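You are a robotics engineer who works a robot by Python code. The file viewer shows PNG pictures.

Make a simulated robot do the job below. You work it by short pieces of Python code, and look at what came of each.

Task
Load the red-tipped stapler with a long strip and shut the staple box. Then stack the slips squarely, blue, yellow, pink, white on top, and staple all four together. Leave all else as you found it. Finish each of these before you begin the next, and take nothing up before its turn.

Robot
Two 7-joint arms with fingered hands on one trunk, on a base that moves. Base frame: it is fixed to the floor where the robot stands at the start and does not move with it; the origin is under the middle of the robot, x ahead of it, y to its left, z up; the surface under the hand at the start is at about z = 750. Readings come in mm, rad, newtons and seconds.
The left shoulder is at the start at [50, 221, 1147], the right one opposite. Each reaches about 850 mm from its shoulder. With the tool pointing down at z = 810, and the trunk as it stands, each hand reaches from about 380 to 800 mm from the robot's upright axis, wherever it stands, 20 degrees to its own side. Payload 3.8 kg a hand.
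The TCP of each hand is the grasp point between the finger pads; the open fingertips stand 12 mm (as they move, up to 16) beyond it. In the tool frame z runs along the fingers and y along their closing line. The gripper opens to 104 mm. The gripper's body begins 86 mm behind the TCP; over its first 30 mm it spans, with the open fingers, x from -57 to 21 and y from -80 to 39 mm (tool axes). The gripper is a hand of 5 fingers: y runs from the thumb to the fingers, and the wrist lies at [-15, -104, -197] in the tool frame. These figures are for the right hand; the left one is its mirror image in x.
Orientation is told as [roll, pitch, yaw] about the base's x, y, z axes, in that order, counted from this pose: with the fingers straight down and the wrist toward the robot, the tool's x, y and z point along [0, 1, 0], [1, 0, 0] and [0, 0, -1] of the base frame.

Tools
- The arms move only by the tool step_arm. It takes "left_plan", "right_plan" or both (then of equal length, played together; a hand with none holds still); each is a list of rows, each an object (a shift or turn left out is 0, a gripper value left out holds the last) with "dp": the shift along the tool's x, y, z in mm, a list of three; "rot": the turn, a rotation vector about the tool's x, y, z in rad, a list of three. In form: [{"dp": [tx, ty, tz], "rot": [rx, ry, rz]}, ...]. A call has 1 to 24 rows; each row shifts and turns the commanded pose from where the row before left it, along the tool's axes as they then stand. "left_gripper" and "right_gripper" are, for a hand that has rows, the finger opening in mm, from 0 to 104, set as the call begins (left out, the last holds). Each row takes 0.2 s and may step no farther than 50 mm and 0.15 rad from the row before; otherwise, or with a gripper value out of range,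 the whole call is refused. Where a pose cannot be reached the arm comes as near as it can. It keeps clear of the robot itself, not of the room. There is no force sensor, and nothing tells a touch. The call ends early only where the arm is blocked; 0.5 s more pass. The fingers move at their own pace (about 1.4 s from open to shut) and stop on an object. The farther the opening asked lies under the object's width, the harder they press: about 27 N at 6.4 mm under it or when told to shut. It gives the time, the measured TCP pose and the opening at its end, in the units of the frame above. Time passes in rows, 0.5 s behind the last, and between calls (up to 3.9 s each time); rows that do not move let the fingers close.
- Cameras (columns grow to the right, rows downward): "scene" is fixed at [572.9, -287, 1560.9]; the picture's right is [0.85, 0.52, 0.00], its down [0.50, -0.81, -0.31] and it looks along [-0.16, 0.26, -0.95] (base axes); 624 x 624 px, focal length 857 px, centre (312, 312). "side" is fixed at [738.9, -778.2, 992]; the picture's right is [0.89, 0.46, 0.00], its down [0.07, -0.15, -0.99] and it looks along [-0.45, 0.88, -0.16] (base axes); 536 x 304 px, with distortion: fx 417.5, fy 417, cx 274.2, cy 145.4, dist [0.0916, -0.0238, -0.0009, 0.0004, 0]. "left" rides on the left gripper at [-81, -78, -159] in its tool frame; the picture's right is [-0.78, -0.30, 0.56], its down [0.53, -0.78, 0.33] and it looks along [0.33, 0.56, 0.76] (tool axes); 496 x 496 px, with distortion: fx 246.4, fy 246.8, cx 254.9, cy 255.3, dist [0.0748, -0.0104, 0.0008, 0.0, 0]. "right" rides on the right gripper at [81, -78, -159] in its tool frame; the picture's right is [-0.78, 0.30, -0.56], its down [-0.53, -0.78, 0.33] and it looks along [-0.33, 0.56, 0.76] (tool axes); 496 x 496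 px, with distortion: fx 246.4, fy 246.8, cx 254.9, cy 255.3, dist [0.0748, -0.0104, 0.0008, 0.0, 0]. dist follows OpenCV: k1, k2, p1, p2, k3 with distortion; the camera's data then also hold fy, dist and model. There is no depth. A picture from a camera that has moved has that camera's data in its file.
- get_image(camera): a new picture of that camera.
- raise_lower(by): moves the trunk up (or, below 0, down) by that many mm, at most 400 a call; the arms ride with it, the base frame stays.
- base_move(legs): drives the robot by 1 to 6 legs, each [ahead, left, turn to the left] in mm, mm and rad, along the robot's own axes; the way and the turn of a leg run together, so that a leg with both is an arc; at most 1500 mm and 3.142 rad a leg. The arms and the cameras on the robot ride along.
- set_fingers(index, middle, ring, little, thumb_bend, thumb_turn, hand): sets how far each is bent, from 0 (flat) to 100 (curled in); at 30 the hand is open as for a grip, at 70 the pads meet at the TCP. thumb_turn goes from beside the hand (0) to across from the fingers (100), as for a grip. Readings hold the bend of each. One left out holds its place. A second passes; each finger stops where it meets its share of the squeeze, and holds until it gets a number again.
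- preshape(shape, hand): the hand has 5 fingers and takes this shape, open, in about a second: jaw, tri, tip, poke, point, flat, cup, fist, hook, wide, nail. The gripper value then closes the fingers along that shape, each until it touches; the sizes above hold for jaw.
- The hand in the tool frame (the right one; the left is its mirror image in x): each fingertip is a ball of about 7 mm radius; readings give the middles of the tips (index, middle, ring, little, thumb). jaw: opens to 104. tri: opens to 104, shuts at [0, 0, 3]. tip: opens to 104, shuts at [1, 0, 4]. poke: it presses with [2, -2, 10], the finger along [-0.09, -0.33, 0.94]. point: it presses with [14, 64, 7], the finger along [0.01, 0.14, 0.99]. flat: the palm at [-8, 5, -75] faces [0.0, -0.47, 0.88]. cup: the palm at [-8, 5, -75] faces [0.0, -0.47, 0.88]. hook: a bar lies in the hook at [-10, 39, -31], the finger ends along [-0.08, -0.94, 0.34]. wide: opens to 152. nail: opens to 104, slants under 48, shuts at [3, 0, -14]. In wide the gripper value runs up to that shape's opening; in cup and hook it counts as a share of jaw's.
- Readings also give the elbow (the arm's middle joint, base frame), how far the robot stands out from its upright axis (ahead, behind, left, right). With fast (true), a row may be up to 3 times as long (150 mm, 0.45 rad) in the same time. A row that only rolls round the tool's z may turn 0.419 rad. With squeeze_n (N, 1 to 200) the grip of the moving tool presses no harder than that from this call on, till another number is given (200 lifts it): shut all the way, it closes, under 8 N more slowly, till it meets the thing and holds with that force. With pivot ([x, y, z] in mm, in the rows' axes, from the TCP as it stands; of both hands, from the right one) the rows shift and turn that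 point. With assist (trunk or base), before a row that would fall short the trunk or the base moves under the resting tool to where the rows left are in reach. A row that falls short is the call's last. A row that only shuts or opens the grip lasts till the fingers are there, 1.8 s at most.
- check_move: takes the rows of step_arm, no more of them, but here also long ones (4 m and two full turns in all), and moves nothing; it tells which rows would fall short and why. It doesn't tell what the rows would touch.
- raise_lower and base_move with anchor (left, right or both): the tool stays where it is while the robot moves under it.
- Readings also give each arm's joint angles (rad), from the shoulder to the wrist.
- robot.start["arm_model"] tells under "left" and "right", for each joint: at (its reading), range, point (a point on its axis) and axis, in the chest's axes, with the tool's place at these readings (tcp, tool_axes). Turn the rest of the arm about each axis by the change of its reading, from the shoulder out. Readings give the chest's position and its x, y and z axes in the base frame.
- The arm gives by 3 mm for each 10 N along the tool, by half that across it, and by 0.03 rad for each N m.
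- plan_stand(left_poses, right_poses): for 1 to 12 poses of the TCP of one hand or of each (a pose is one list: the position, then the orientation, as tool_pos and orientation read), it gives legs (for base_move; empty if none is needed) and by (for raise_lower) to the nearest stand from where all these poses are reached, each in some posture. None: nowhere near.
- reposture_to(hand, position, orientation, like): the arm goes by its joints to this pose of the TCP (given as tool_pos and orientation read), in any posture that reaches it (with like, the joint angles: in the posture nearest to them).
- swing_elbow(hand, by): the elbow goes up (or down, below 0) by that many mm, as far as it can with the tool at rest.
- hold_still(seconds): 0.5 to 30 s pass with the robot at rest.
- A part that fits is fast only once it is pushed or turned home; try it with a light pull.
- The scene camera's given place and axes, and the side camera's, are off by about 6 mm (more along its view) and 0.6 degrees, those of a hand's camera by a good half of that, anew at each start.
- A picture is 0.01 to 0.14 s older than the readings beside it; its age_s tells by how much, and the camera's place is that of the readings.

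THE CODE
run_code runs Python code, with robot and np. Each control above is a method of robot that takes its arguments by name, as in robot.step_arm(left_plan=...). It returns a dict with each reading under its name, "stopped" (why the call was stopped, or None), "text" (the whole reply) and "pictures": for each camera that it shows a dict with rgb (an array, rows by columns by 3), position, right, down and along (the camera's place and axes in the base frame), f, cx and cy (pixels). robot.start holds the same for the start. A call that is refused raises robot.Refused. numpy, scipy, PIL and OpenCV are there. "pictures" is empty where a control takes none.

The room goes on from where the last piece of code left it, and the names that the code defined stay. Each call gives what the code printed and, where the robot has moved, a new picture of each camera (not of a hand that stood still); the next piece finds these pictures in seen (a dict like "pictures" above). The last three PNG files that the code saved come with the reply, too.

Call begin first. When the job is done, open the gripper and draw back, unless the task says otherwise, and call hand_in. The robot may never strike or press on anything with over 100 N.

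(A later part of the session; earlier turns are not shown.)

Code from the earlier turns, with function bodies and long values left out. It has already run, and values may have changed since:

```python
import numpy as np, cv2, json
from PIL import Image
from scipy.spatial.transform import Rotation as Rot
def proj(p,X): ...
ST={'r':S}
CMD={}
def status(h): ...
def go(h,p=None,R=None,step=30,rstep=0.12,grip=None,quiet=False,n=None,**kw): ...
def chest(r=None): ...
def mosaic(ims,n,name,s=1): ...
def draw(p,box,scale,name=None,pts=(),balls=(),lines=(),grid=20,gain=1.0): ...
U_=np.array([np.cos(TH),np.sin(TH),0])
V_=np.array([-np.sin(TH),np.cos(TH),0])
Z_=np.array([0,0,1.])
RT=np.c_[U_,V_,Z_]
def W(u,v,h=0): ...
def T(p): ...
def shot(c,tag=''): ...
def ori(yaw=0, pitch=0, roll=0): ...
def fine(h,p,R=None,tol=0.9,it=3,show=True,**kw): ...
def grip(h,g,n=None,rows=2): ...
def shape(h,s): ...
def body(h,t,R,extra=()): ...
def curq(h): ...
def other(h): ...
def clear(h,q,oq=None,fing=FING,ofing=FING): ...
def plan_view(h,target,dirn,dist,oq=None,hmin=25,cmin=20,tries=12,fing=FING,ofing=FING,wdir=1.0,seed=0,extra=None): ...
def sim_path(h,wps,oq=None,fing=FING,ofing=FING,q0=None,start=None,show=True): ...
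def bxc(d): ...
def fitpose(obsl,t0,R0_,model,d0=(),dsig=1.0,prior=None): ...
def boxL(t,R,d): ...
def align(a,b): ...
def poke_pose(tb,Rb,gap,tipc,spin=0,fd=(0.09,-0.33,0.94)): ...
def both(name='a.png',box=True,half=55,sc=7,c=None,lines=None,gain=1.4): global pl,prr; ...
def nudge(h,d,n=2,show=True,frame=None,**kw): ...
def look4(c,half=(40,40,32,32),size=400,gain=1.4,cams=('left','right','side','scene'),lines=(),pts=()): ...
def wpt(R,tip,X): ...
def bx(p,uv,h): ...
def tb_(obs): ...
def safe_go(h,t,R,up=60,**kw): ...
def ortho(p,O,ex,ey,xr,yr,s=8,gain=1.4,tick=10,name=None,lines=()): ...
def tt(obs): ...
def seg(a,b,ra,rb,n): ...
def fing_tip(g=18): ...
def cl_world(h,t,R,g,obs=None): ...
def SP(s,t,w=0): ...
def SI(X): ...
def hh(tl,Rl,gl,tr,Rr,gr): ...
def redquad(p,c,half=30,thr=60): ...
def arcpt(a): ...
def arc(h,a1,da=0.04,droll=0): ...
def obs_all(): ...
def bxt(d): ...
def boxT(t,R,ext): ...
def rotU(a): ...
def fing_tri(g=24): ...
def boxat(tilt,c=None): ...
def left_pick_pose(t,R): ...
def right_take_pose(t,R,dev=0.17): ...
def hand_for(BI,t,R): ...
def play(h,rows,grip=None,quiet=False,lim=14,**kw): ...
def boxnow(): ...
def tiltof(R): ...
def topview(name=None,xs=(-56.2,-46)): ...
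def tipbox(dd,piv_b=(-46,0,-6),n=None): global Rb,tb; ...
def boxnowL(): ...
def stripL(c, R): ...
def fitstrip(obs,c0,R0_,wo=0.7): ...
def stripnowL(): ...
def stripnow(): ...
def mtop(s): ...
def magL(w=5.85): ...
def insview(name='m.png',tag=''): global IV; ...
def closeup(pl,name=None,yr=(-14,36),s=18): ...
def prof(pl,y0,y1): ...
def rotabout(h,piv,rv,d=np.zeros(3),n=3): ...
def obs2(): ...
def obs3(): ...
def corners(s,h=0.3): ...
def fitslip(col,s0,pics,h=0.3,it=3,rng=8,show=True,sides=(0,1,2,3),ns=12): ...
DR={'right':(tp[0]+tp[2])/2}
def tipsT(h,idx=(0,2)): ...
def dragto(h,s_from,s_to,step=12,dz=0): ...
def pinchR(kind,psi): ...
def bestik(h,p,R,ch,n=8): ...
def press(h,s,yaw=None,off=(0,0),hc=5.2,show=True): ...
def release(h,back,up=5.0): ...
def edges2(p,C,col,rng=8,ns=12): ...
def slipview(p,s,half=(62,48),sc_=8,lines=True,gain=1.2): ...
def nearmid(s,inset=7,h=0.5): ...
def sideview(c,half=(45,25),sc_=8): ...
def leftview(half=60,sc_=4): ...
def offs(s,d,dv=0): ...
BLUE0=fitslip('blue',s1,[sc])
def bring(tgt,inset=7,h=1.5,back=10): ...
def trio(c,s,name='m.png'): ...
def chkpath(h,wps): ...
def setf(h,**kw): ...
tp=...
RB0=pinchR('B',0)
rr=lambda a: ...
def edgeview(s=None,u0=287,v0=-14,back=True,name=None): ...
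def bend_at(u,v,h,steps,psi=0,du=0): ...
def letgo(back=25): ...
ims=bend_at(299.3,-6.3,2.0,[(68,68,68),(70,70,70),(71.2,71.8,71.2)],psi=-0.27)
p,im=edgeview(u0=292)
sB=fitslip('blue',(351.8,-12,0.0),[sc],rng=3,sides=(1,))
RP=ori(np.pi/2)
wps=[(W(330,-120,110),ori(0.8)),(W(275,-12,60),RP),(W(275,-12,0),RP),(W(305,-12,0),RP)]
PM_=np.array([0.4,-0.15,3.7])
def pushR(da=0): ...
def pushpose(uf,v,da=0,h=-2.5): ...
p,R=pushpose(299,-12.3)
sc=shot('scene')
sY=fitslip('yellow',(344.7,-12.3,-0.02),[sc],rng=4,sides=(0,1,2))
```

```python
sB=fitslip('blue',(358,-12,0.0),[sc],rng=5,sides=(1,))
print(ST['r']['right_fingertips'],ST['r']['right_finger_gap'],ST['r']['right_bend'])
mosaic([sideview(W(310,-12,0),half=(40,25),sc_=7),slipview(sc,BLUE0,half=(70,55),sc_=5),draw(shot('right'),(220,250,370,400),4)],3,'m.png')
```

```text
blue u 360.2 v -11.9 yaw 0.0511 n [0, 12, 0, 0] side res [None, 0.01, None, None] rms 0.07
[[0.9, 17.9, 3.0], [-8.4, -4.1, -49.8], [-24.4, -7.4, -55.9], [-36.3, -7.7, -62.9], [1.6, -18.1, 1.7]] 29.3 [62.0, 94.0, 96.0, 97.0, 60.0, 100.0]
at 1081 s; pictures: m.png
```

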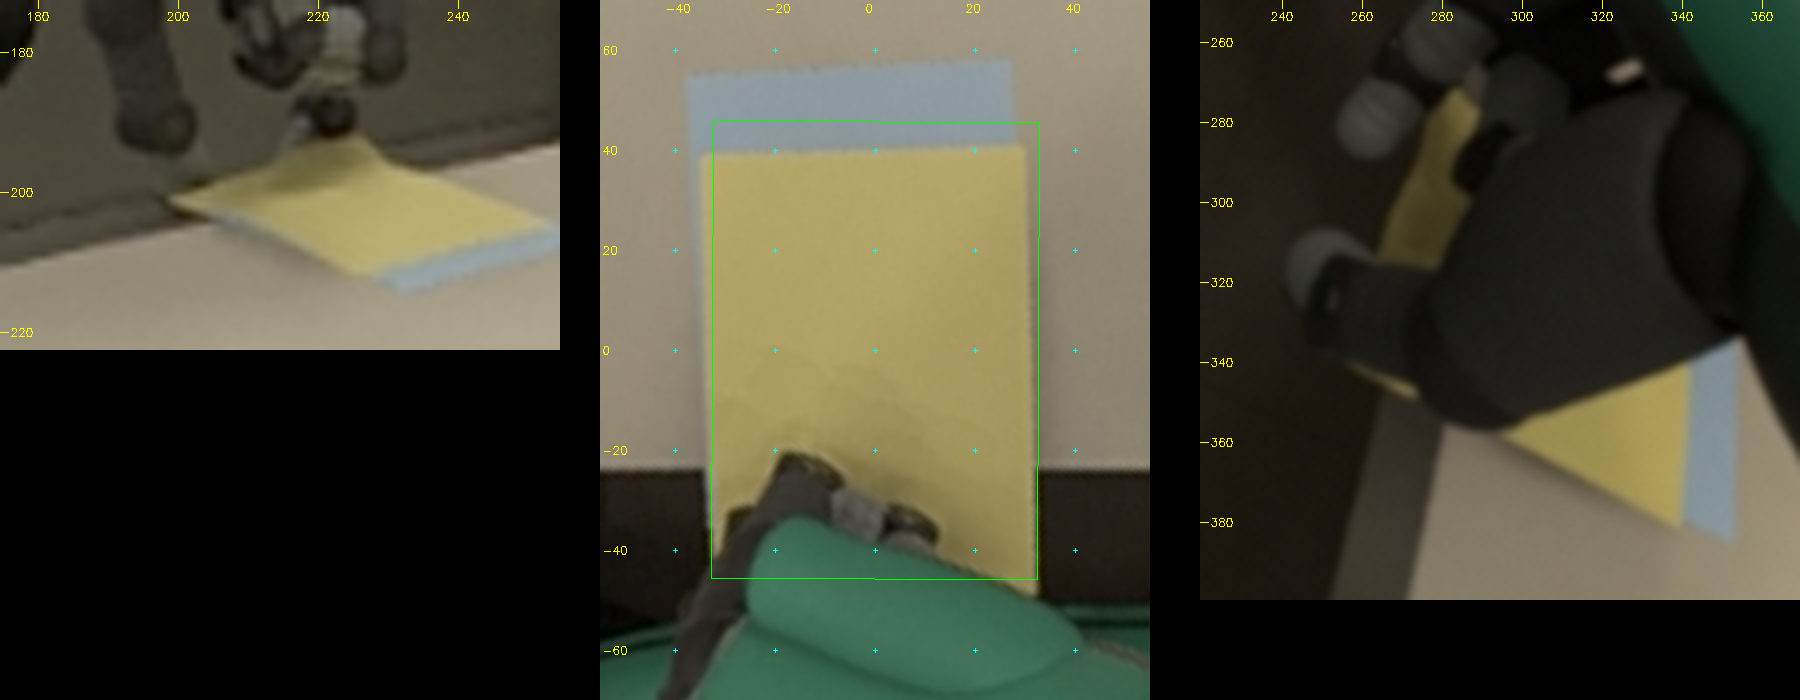

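```python
sd=shot('side');rt=shot('right');lf=shot('left')
B=rt['B'];print([T(b).round(1).tolist() for b in B]);print([proj(sd,b).round(1).tolist() for b in B[[0,4]]],[proj(lf,b).round(1).tolist() for b in B[[0,4]]])
a=draw(sd,(180,165,260,215),10,gain=1.6)
uv=proj(lf,B[0]);b=draw(lf,(int(uv[0])-50,int(uv[1])-40,int(uv[0])+50,int(uv[1])+40),7,gain=1.6)
mosaic([a,b],2,'m.png');status('right');print(ST['r']['text'])
```

```text
[[290.8, 5.0, -1.1], [299.9, -17.0, 51.7], [315.9, -20.6, 57.8], [327.8, -21.1, 64.8], [289.5, -31.0, 0.3]]
[[217.1, 195.2], [201.1, 197.7]] [[150.2, 339.3], [131.2, 352.5]]
right t 1080.7 pos [ 264.2 -123.1  752.1] ori [0.003 0.002 1.161] err [-1.152  0.211  1.4  ] [-0.001  0.004 -0.001] gap 29.3 q [ 1.14  0.51 -1.42  1.56  1.46 -0.89 -0.66] stop None
time: 1080.7
left_tool_pos: [299.7, 83.0, 801.5]
left_orientation: [1.164, 1.564, -2.375]
left_finger_gap: 19.1
left_shape: fingers
left_bend: [63.0, 63.0, 95.0, 96.0, 62.0, 100.0]
left_fingertips: [[-5.9, 16.1, 4.1], [10.6, 15.8, 4.5], [25.0, -7.3, -55.2], [36.7, -8.4, -61.7], [0.1, -18.3, 2.6]]
left_joint angles: [-0.328, 1.035, -0.447, 2.37, -0.36, -0.915, -1.854]
left_elbow: [9.1, 447.2, 994.2]
right_tool_pos: [264.2, -123.1, 752.1]
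right_orientation: [0.003, 0.002, 1.161]
right_finger_gap: 29.3
right_shape: tip
right_bend: [62.0, 94.0, 96.0, 97.0, 60.0, 100.0]
right_fingertips: [[0.9, 17.9, 3.0], [-8.4, -4.1, -49.8], [-24.4, -7.4, -55.9], [-36.3, -7.7, -62.9], [1.6, -18.1, 1.7]]
right_joint angles: [1.141, 0.508, -1.417, 1.555, 1.464, -0.892, -0.665]
right_elbow: [-35.4, -401.8, 1004.5]
right joints allow a turn about the tool's z of: [2.443, -2.269]
trunk travel left (down, up): [-227.0, 229.0]
robot x, y, heading: [-165.7, 16.5, -0.386]
stands out: [517.0, 345.0, 544.0, 408.0]
chest position: [-157.3, 12.2, 1153.5]
chest axes: [[0.9177, -0.372, -0.1392], [0.3756, 0.9268, -0.0001], [0.1291, -0.0522, 0.9903]]
at 1081 s; pictures: m.png
```

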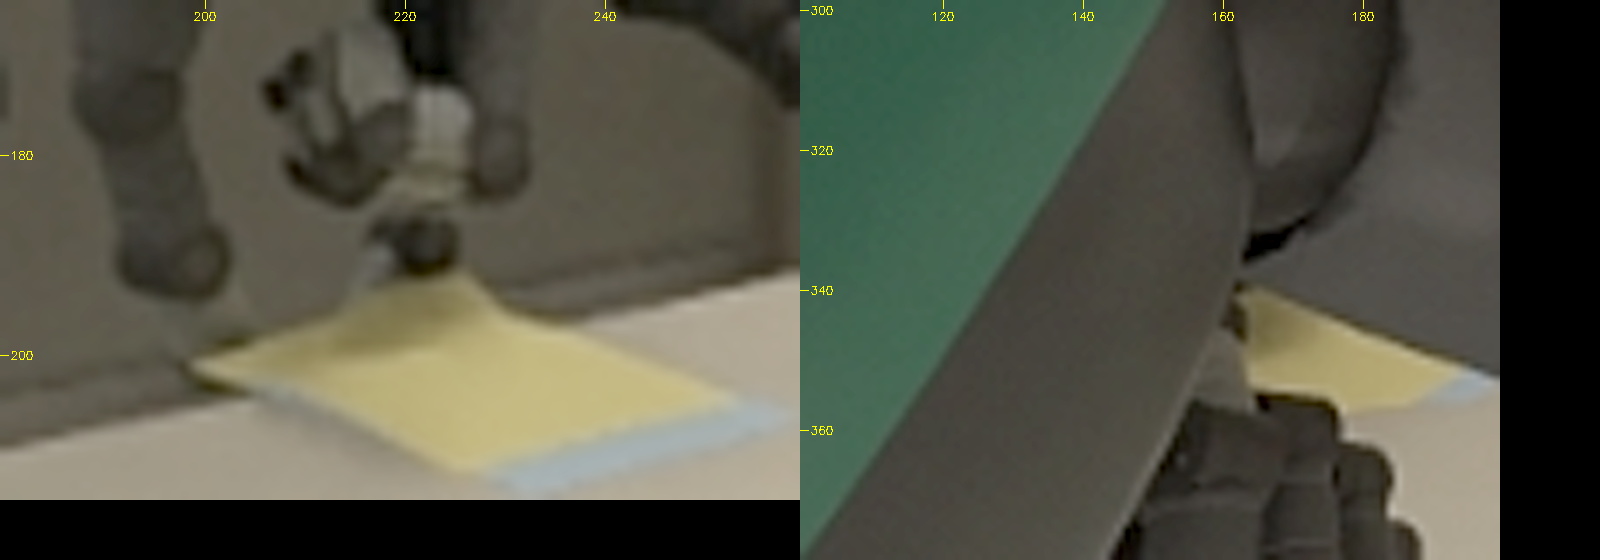

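```python
go('right',CMD['right'][0]-U_*12,quiet=True,step=3)
print(setf('right',index=57,thumb_bend=57).tolist(),DR)
go('left',W(260,230,190),RB0,quiet=True,step=25)
shape('left','flat');tp=setf('left',index=17,middle=3,ring=17.5,little=8);print(tp.tolist())
DR['left']=(tp[0]+tp[2])/2
RS_=ori(-np.pi/2)
pS=wpt(RS_,tp[0],W(409,-10,7))
for nm,p,R in (('stop',pS,RS_),('above',pS+Z_*100+V_*80,RS_),('pink',wpt(ori(0),DR['left'],W(465,410,7)),ori(0)),('pink2',wpt(ori(0),DR['left'],W(349,410,7)),ori(0)),('white',wpt(ori(0),DR['left'],W(545,243,7)),ori(0))):
    print(nm,T(p).round(0),bestik('left',p,R,chest()))
wps=[(W(330,230,190),Rot.from_rotvec(-U_*np.pi/2).as_matrix()@RB0),(pS+Z_*140+V_*110,RS_),(pS+Z_*40,RS_),(pS,RS_)]
chkpath('left',wps);sim_path('left',wps)
```

```text
[[6.0, 25.1, 4.1], [-8.4, -3.1, -46.6], [-24.3, -7.7, -55.1], [-36.3, -7.8, -60.9], [-0.2, -25.8, 3.8]] {'right': array([-10.4 ,  76.6 ,  -6.65])}
STOPPED/SHORT None ['left hand out of reach, approached as far as the arm can: row 3 (row 3: joint 4 at its end (1 is at the shoulder); short by 10.0 mm and 0.0 rad)']
left t 1083.9 pos [313.8  96.5 858.7] ori [ 1.089  1.566 -2.451] err [-14.512 -16.245 -80.8  ] [-0.003  0.004 -0.005] gap 19.6 q [-0.4   1.26 -0.26  2.51 -0.18 -0.97 -1.78] stop None
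Traceback (most recent call last):
  File "code190", line 3, in <module>
    go('left',W(260,230,190),RB0,quiet=True,step=25)
    ~~^^^^^^^^^^^^^^^^^^^^^^^^^^^^^^^^^^^^^^^^^^^^^^
  File "code3", line 44, in go
    return play(h,rows_to(p0,Ra,p,R,step,rstep,n),grip,quiet,**kw)
  File "code65", line 10, in play
    print('STOPPED/SHORT',r['stopped'],[l for l in r['text'].split('\n') if 'reach' in l]); status(h); sync(h); raise RuntimeError('move fell short')
                                                                                                                ^^^^^^^^^^^^^^^^^^^^^^^^^^^^^^^^^^^^^
RuntimeError: move fell short
at 1084 s; pictures: scene, right, left, side
```

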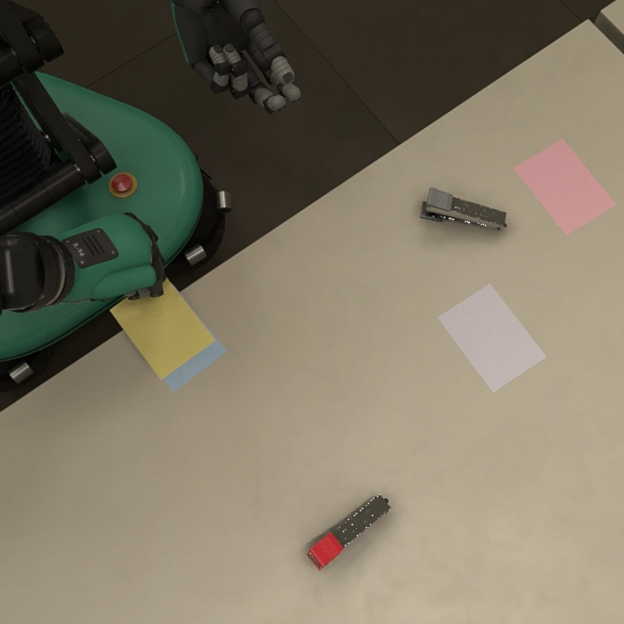

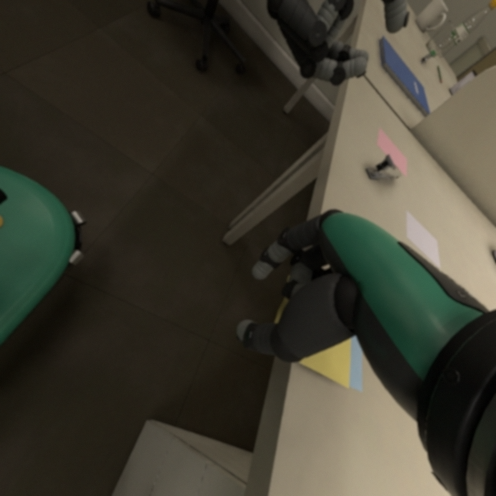

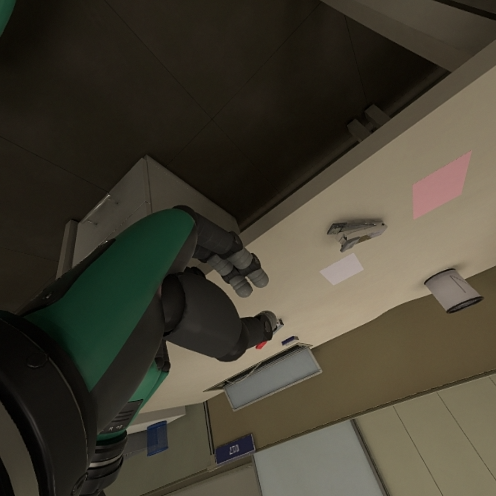

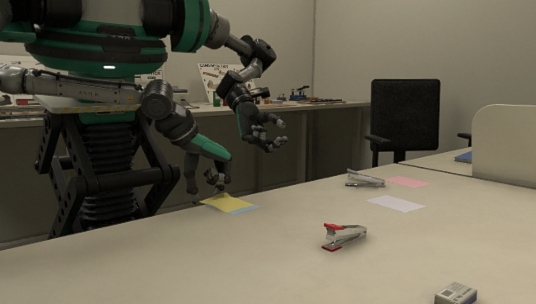

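```python
wps=[(W(370,230,190),RB0)];chkpath('left',wps)
go('left',W(330,215,130),RB0,quiet=True,step=25);go('left',W(370,230,190),RB0,quiet=True,step=25)
shape('left','flat');tp=setf('left',index=17,middle=3,ring=17.5,little=8);print(tp.tolist())
DR['left']=(tp[0]+tp[2])/2
RS_=ori(-np.pi/2)
pS=wpt(RS_,tp[0],W(409,-10,7))
for nm,p,R in (('stop',pS,RS_),('above',pS+Z_*100+V_*80,RS_),('pink',wpt(ori(0),DR['left'],W(465,410,7)),ori(0)),('pink2',wpt(ori(0),DR['left'],W(349,410,7)),ori(0)),('white',wpt(ori(0),DR['left'],W(545,243,7)),ori(0))):
    print(nm,T(p).round(0),bestik('left',p,R,chest()))
wps=[(W(400,230,190),Rot.from_rotvec(-U_*np.pi/2).as_matrix()@RB0),(pS+Z_*140+V_*110,RS_),(pS+Z_*40,RS_),(pS,RS_)]
print(RT.T@wps[0][1])
chkpath('left',wps);sim_path('left',wps)
```

```text
3 every row is in reach
left fingertips at the last pose, as now bent (base frame): [[436.0, 75.0, 925.0], [430.0, 59.0, 925.0], [370.0, 68.0, 948.0], [359.0, 61.0, 949.0], [433.0, 69.0, 959.0]]
[[-8.3, 81.2, -9.2], [10.9, 101.8, -14.8], [28.5, 80.8, -8.8], [52.2, 69.8, -29.9], [-41.5, 56.7, -46.5]]
stop [417.  71.  -2.] (np.float64(0.8845368613910941), array([ 1.264,  0.483, -1.386,  0.925, -1.215,  1.105,  1.766]))
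above [417. 151.  98.] (np.float64(0.7373521913069292), array([ 1.42 ,  0.716, -1.389,  1.093, -1.128,  1.27 ,  1.797]))
pink [384. 400.  -2.] (np.float64(1.0659763289481203), array([ 0.356,  0.937, -0.248,  1.447,  0.927, -0.87 ,  0.048]))
pink2 [268. 400.  -2.] (np.float64(0.6601806450266836), array([-0.234,  0.749,  0.337,  1.853,  0.841, -0.987, -0.062]))
white [464. 233.  -2.] (np.float64(1.0797150991864908), array([ 0.817,  0.724, -0.801,  1.361,  0.655, -0.927,  0.495]))
[[ 0. -0.  1.]
 [-0. -1. -0.]
 [ 1. -0. -0.]]
16 every row is in reach
left fingertips at the last pose, as now bent (base frame): [[375.0, -166.0, 757.0], [384.0, -193.0, 764.0], [409.0, -181.0, 757.0], [434.0, -179.0, 778.0], [353.0, -131.0, 795.0]]
  leg: ikerr 0.0 0.000 margin 0.22 clear 169 h 82 [ 0.38  1.39 -0.72  1.92  0.83  0.4  -1.21]
  leg: ikerr 0.0 0.000 margin 0.55 clear 165 h 99 [ 1.58  0.78 -1.55  1.1  -0.99  1.3   1.76]
  leg: ikerr 0.0 0.000 margin 0.75 clear 71 h 26 [ 1.39  0.55 -1.51  1.03 -1.11  1.09  1.83]
  leg: ikerr 0.0 0.000 margin 0.89 clear 68 h -14 [ 1.31  0.49 -1.49  0.92 -1.13  1.07  1.75]
at 1089 s; pictures: scene, left, side
```

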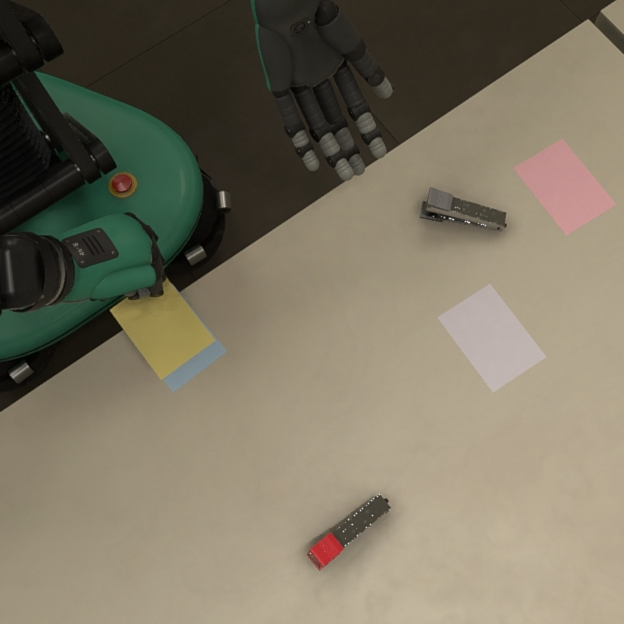

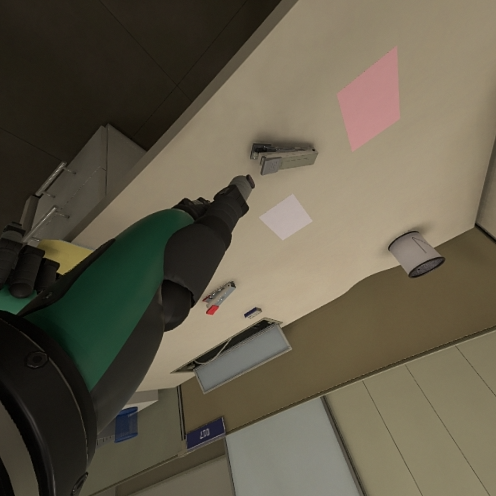

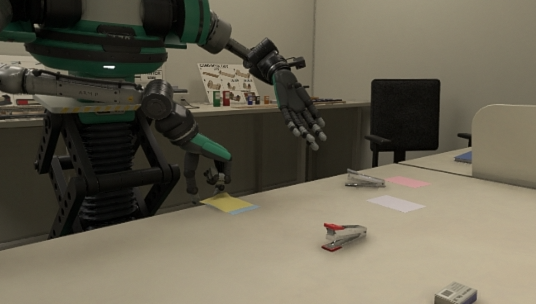

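```python
go('left',*wps[0],quiet=True,step=25,rstep=0.11)
go('left',*wps[1],quiet=True,step=25,rstep=0.11)
tp=setf('left',index=19,middle=3,ring=8,little=5);print(tp.tolist())
IT=tp[0]
fine('left',wpt(RS_,IT,W(401,-7.3,32)),RS_,step=20)
sc=shot('scene');lf=shot('left');print(tipsT('left',(0,1,2,3,4))[0])
mosaic([slipview(sc,BLUE0,half=(80,60),sc_=4),cv2.resize(lf['rgb'],None,fx=1.6,fy=1.6)],2,'m.png')
```

```text
[[-6.5, 70.1, -3.1], [10.7, 101.8, -14.9], [32.0, 89.1, -14.8], [52.9, 71.4, -32.0], [-39.7, 56.3, -46.7]]
left at [406.873  63.902  28.97 ] err [-0.627  1.102  0.07 ] 0.001 k 3 gap 40.8 q [ 1.04  0.46 -0.88  1.1   1.5  -1.32 -1.23]
[[399.3 -11.6  34. ]
 [417.6 -37.9  44. ]
 [438.9 -25.2  43.8]
 [459.8  -7.4  61. ]
 [367.2   7.6  75.7]]
at 1101 s; pictures: scene, left, side, m.png
```

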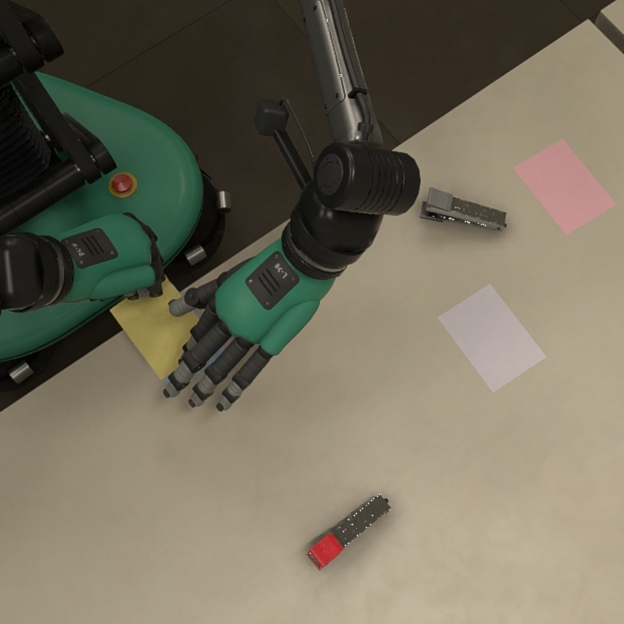

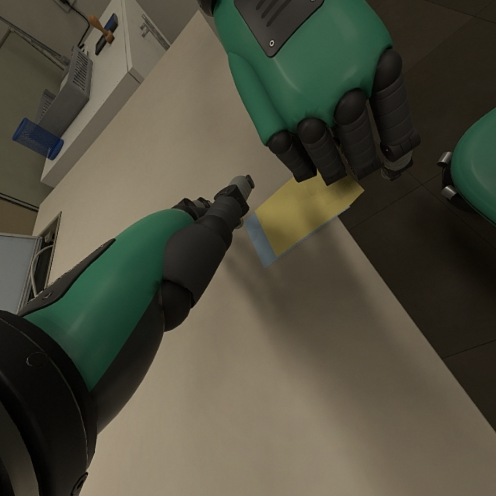

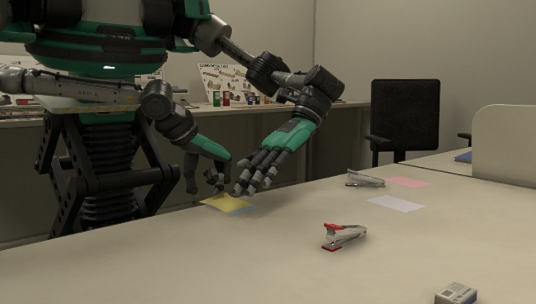

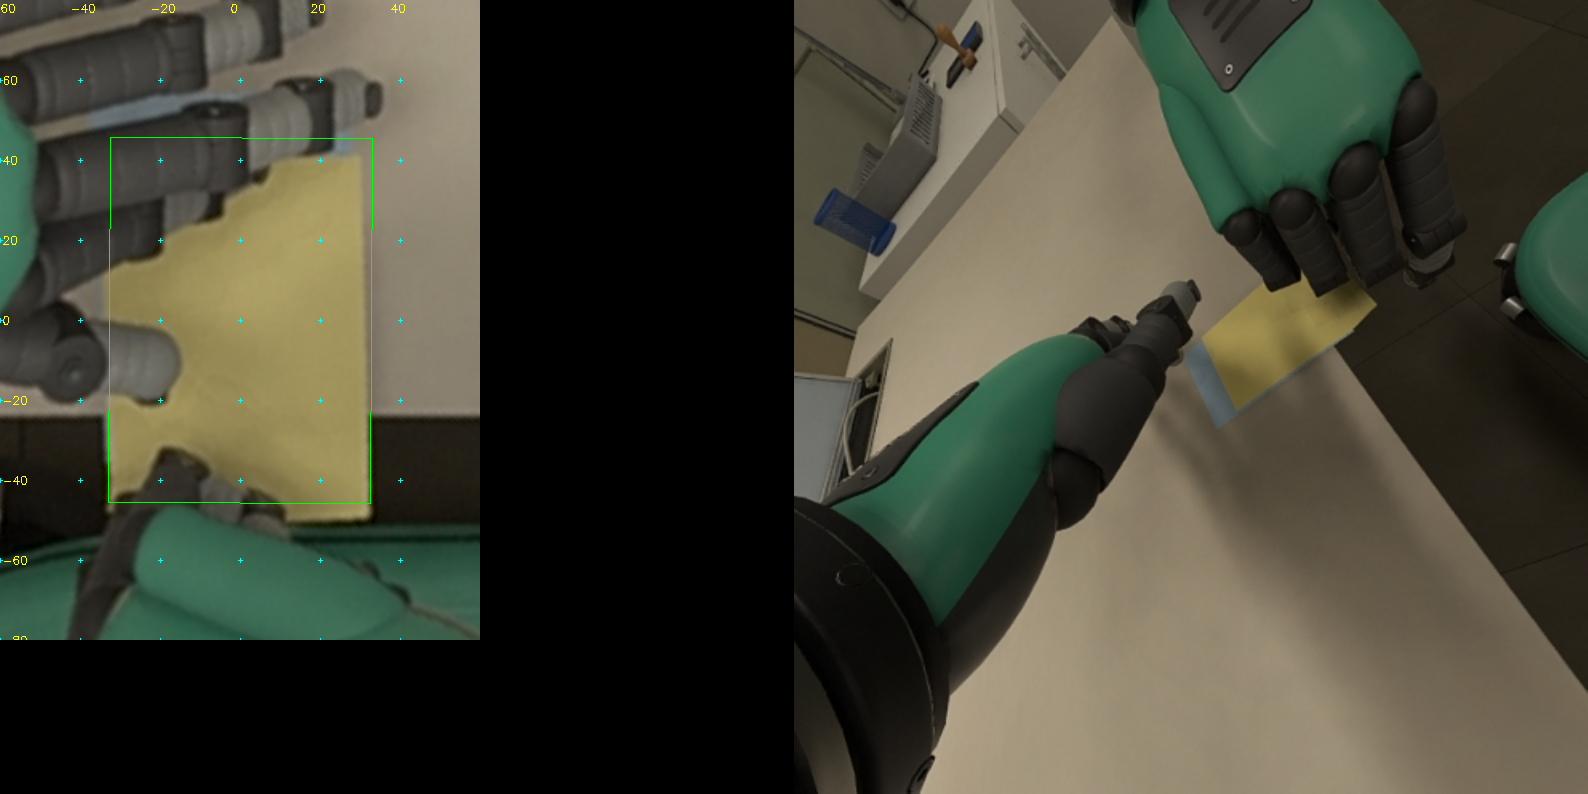

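```python
def tipto(h,X,R=None,i=0,step=8):
    R=CMD[h][1] if R is None else R
    tp=np.array(ST['r'][h+'_fingertips'])[i]
    fine(h,wpt(R,tp,X),R,step=step,show=False);t_,p=tipsT(h,(i,));return t_[0],p
def lview(s=BLUE0,p=None,sc_=5,half=(70,45),lines=True): return slipview(p or shot('left'),s,half=half,sc_=sc_,lines=lines,gain=1.4)
t_,p=tipto('left',W(401,-7.3,12));print(t_,p['tips'][0])
a=lview()
go('left',CMD['left'][0]-Z_*(t_[2]-5.0),quiet=True,n=6)
t0,p=tipsT('left',(0,));print('pressed',t0,p['tips'][0]);b=lview(p=p)
piv=W(*t0[0])
rotabout('left',piv,-Z_*0.05,d=-U_*10-V_*4.7,n=10)
t1,p=tipsT('left',(0,));print('dragged',t1,p['tips'][0]);c=lview(p=p)
mosaic([a,b,c,slipview(shot('scene'),BLUE0,half=(70,45),sc_=5)],4,'m.png')
```

```text
[400.4  -7.   12.2] [-7.6 75.5 -5. ]
pressed [[399.6  -8.6   7.2]] [-8.1 77.2 -5.8]
dragged [[390.1 -12.8   7.6]] [-8.1 77.2 -5.8]
at 1106 s; pictures: scene, left, side, m.png
```

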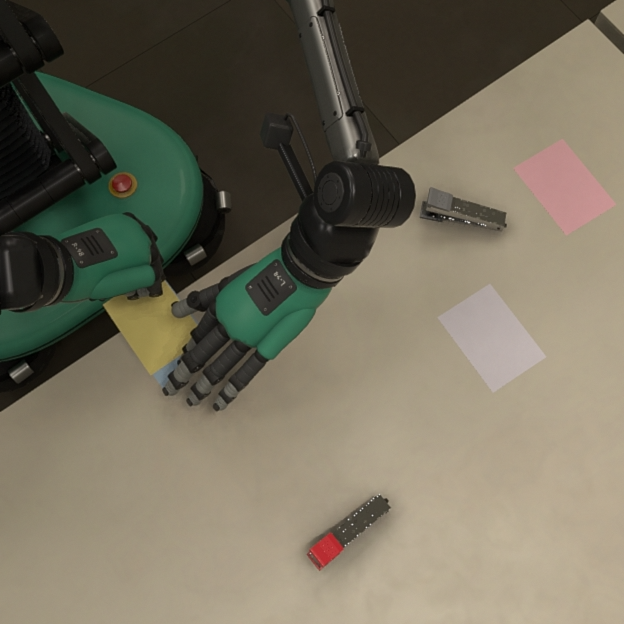

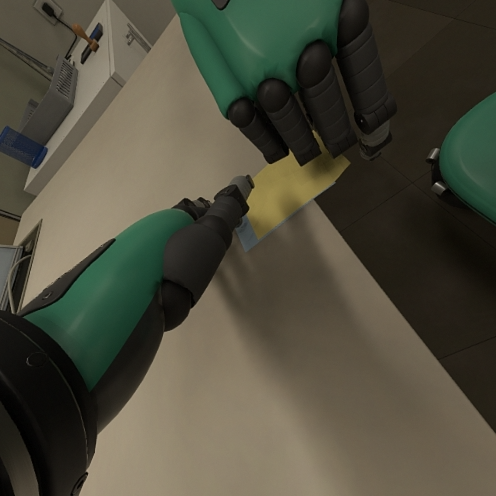

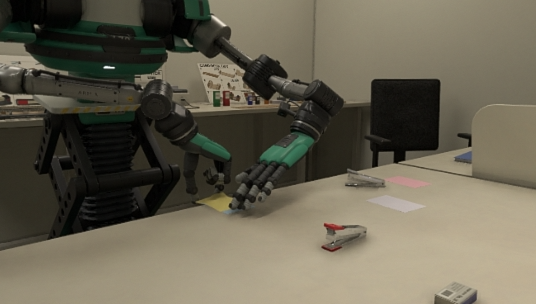

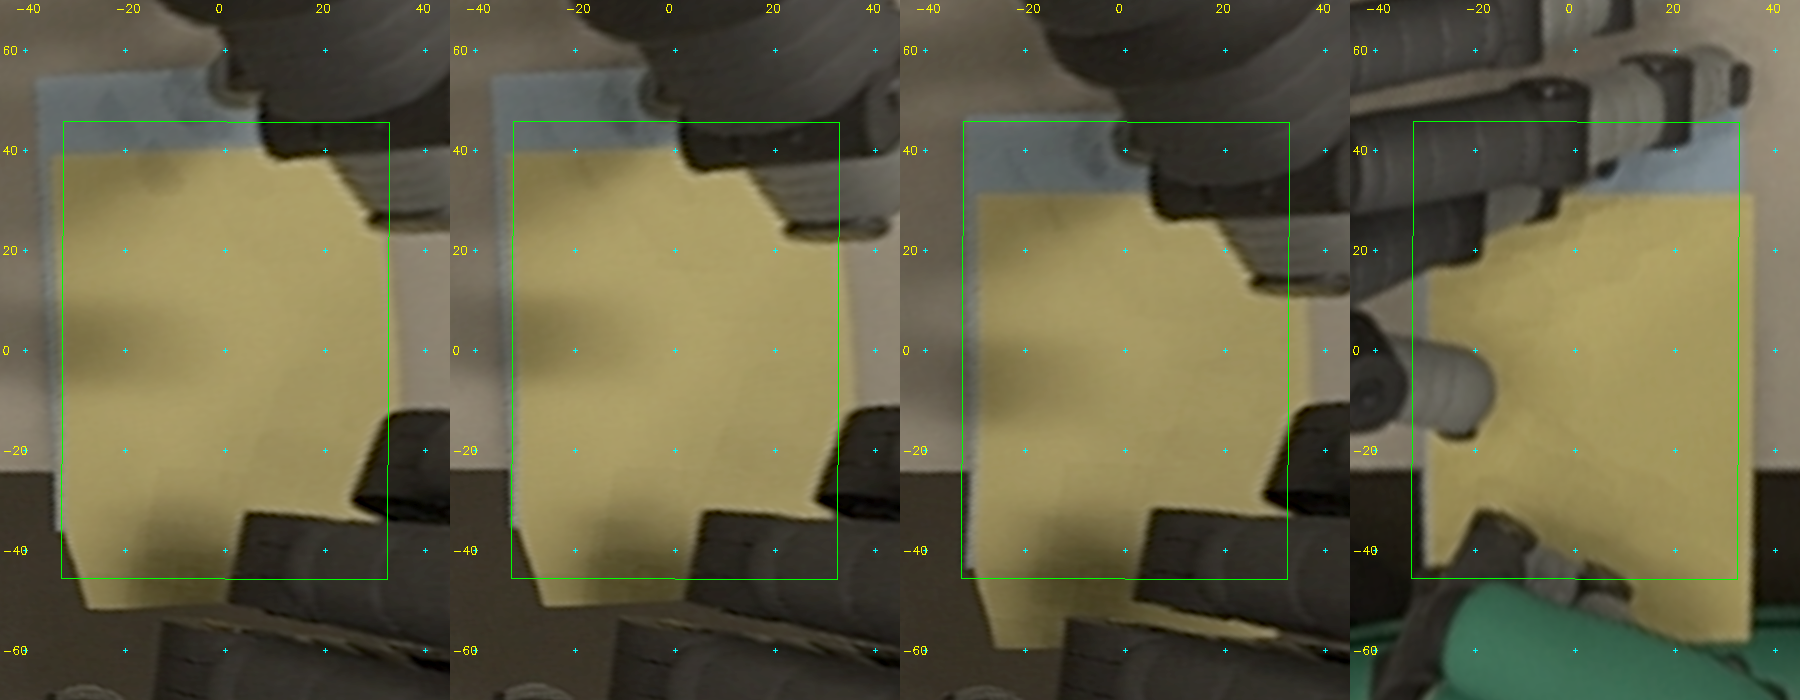

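```python
RAD=[6.2,8.1]
def pusher(uf,v,yaw=0,h=-2.5):
    tp=np.array(ST['r']['right_fingertips'])[[0,4]]
    a=tp[0]+[-RAD[0],0,0];b=tp[1]+[-RAD[1],0,0]
    da=np.arctan2(a[0]-b[0],a[1]-b[1])
    R=ori(np.pi/2-da+yaw);m=(a+b)/2
    return wpt(R,m,W(uf,v,h)),R
def fronts():
    t_,p=tipsT('right',(0,4));return (t_+[[RAD[0],0,0],[RAD[1],0,0]]).round(1).tolist()
print(ST['r']['right_fingertips'],fronts())
p,R=pusher(283,-15.2);fine('right',p,R,step=4);print(fronts())
p,R=pusher(287.5,-15.2);fine('right',p,R,step=2,show=False);print(fronts())
go('right',CMD['right'][0]+U_*1.5,quiet=True,n=2)
go('right',CMD['right'][0]+U_*6.5+V_*2.6,quiet=True,n=7);print(fronts())
mosaic([lview(),slipview(shot('scene'),BLUE0,half=(70,45),sc_=5),sideview(W(330,-12,0),half=(40,25),sc_=7)],3,'m.png')
```

```text
[[6.0, 25.1, 4.1], [-8.4, -3.1, -46.6], [-24.3, -7.7, -55.1], [-36.3, -7.8, -60.9], [-0.2, -25.8, 3.8]] [[279.9, 12.3, -2.3], [287.2, -38.7, -1.9]]
right at [279.168 -13.861   1.499] err [0.311 0.325 0.049] 0.005 k 1 gap 36.7 q [ 1.12  0.56 -1.43  1.67  1.3  -0.83 -0.4 ]
[[283.3, 11.9, -2.6], [283.4, -39.4, -2.3]]
[[288.4, 11.5, -2.7], [288.5, -39.7, -2.4]]
[[295.3, 13.6, -3.0], [295.4, -37.7, -2.6]]
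at 1112 s; pictures: scene, right, side, m.png
```

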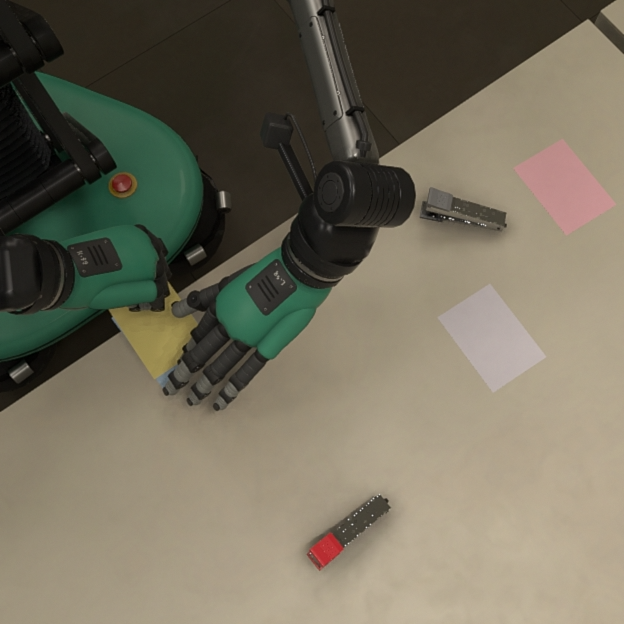

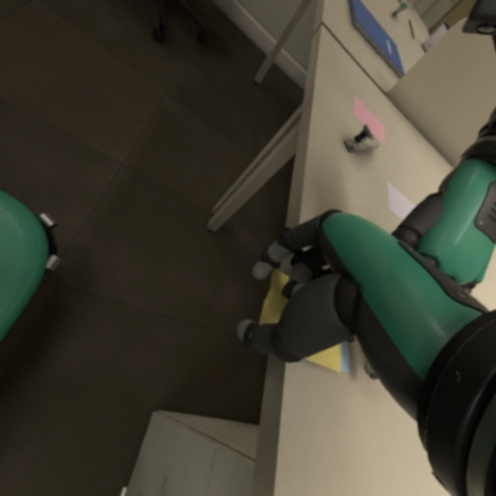

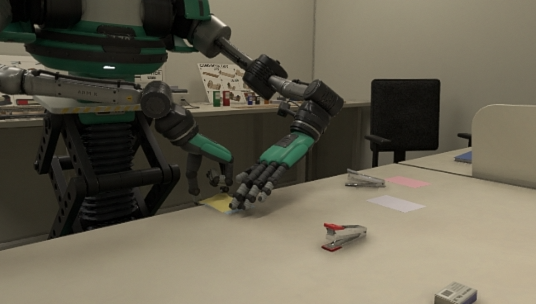

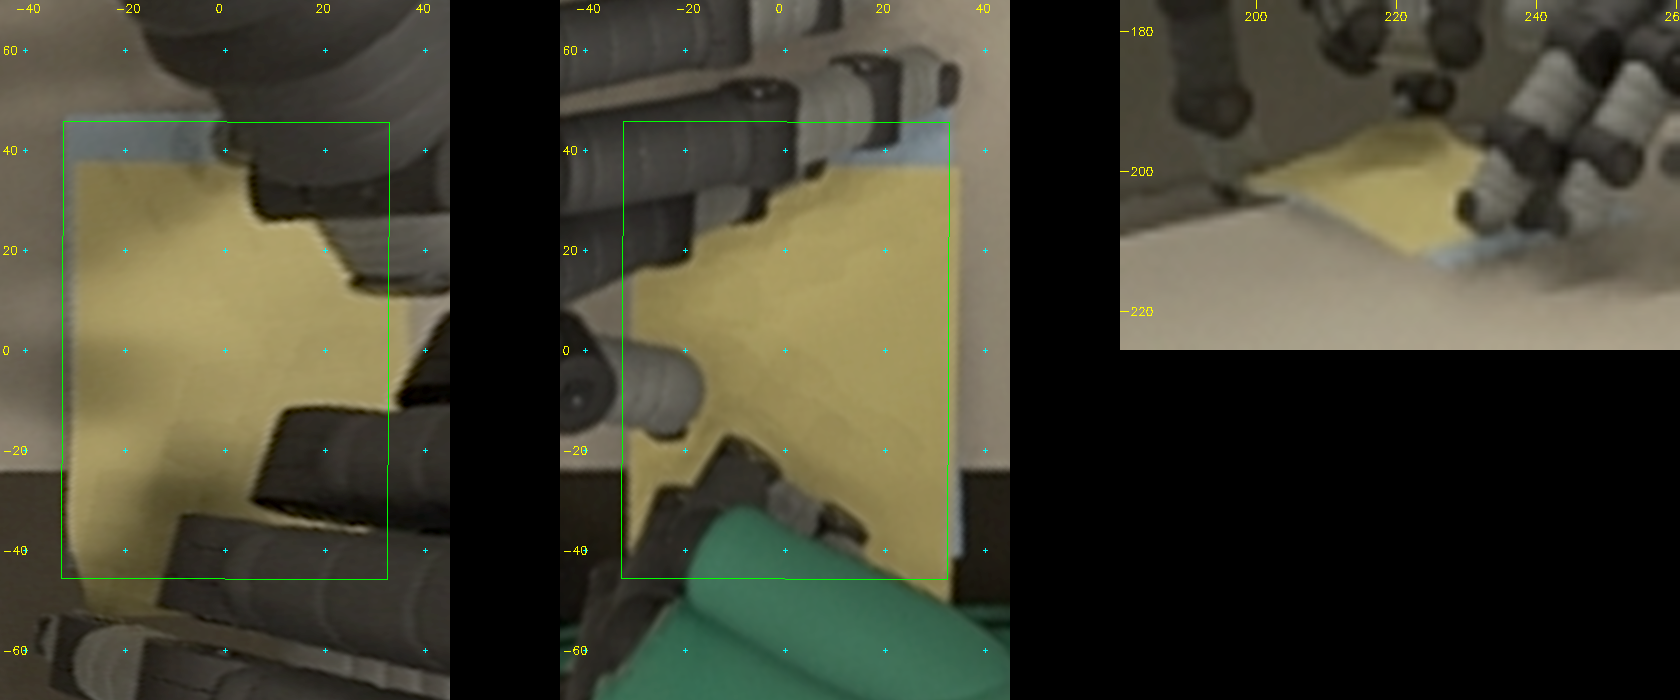

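```python
go('left',CMD['left'][0]+Z_*3.5-V_*1.0+U_*0.5,quiet=True,n=12)
go('left',CMD['left'][0]+Z_*5,quiet=True,n=3)
t_,p=tipto('left',W(399,-12,13));print(t_,p['tips'][0])
sc=shot('scene')
mosaic([lview(p=p),slipview(sc,BLUE0,half=(70,45),sc_=5),sideview(W(330,-12,0),half=(40,25),sc_=7)],3,'m.png')
```

```text
[398.8 -11.4  13. ] [-7.6 75.8 -6.5]
at 1118 s; pictures: scene, left, side, m.png
```

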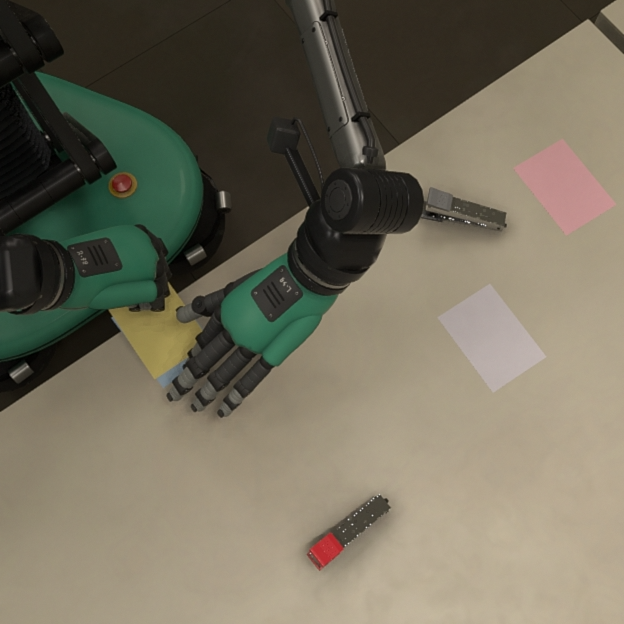

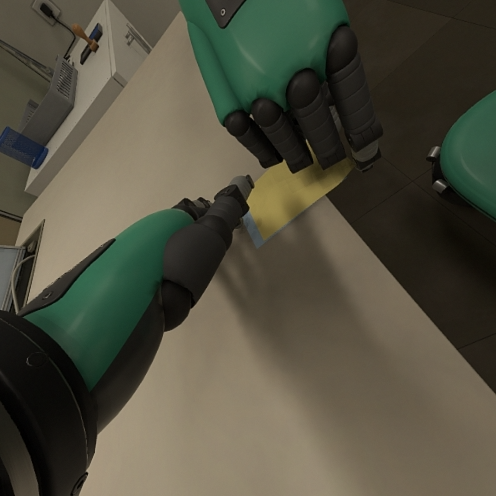

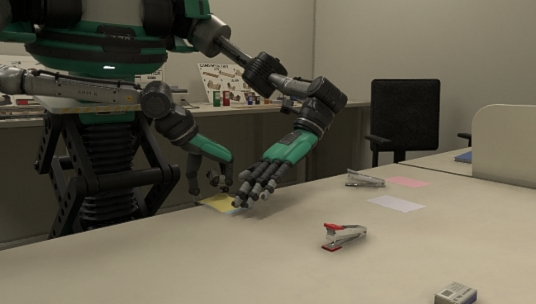

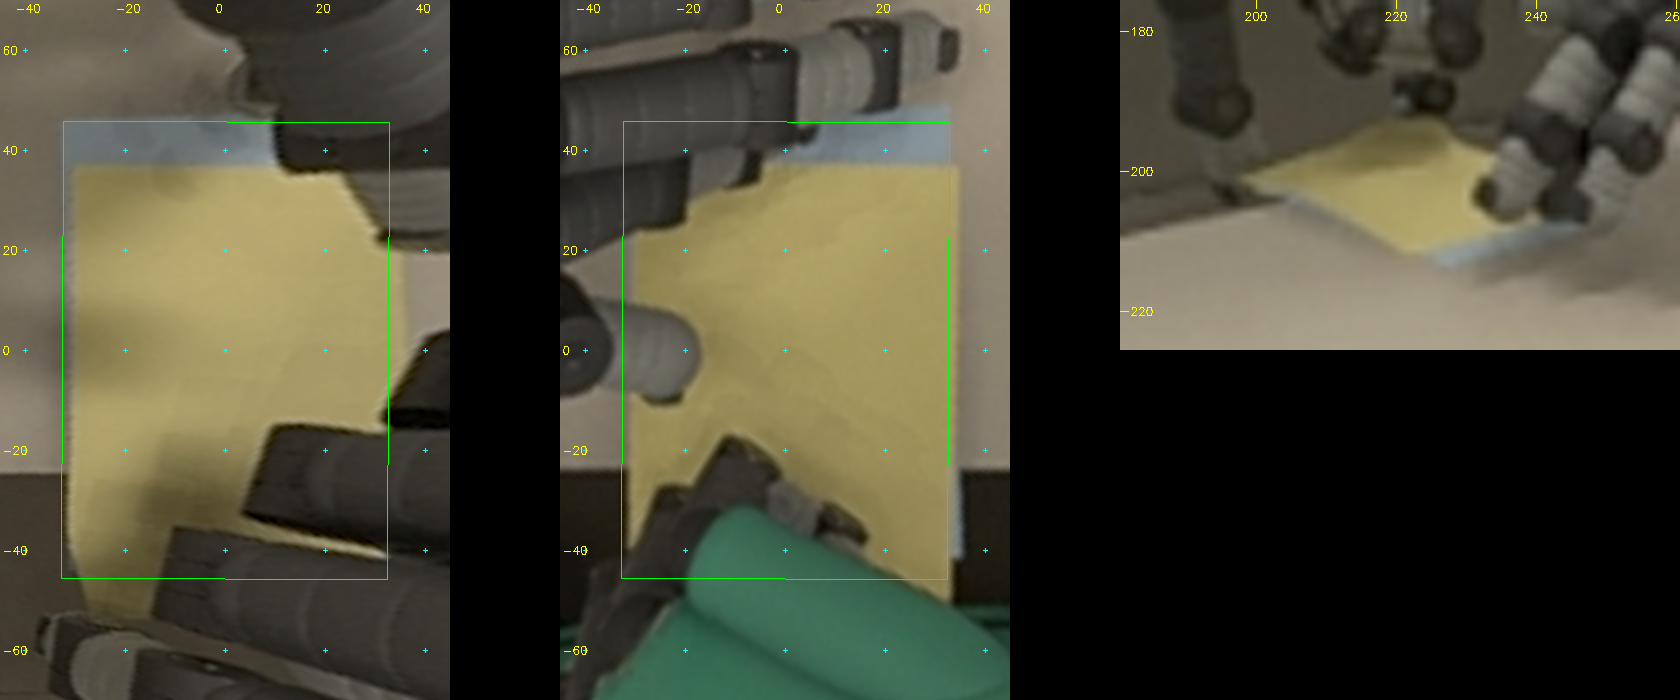

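```python
def stopat(u,v,over=1.8):
    t_,p=tipto('left',W(u,v+1.0,11.5))
    go('left',CMD['left'][0]-Z_*(t_[2]-7.0+over),quiet=True,n=6)
    t0,p=tipsT('left',(0,));print('stop at',t0[0],p['tips'][0]);return t0[0]
stopat(399.7,-12.5)
f=np.array(fronts());m=f.mean(0)
rotabout('right',W(*m),Z_*0.04,d=U_*6-V_*1.2,n=7);print(fronts())
a=lview();b=slipview(shot('scene'),BLUE0,half=(70,45),sc_=5)
go('right',CMD['right'][0]+U_*3.5-V_*0.4,quiet=True,n=5);print(fronts())
mosaic([a,b,lview(),slipview(shot('scene'),BLUE0,half=(70,45),sc_=5)],4,'m.png')
```

```text
stop at [399.9 -11.7   7.6] [-7.6 75.8 -6.5]
[[300.7, 13.0, -1.9], [302.7, -38.2, -1.4]]
[[305.5, 11.0, -2.5], [307.6, -40.3, -2.1]]
at 1125 s; pictures: scene, right, left, side, m.png
```

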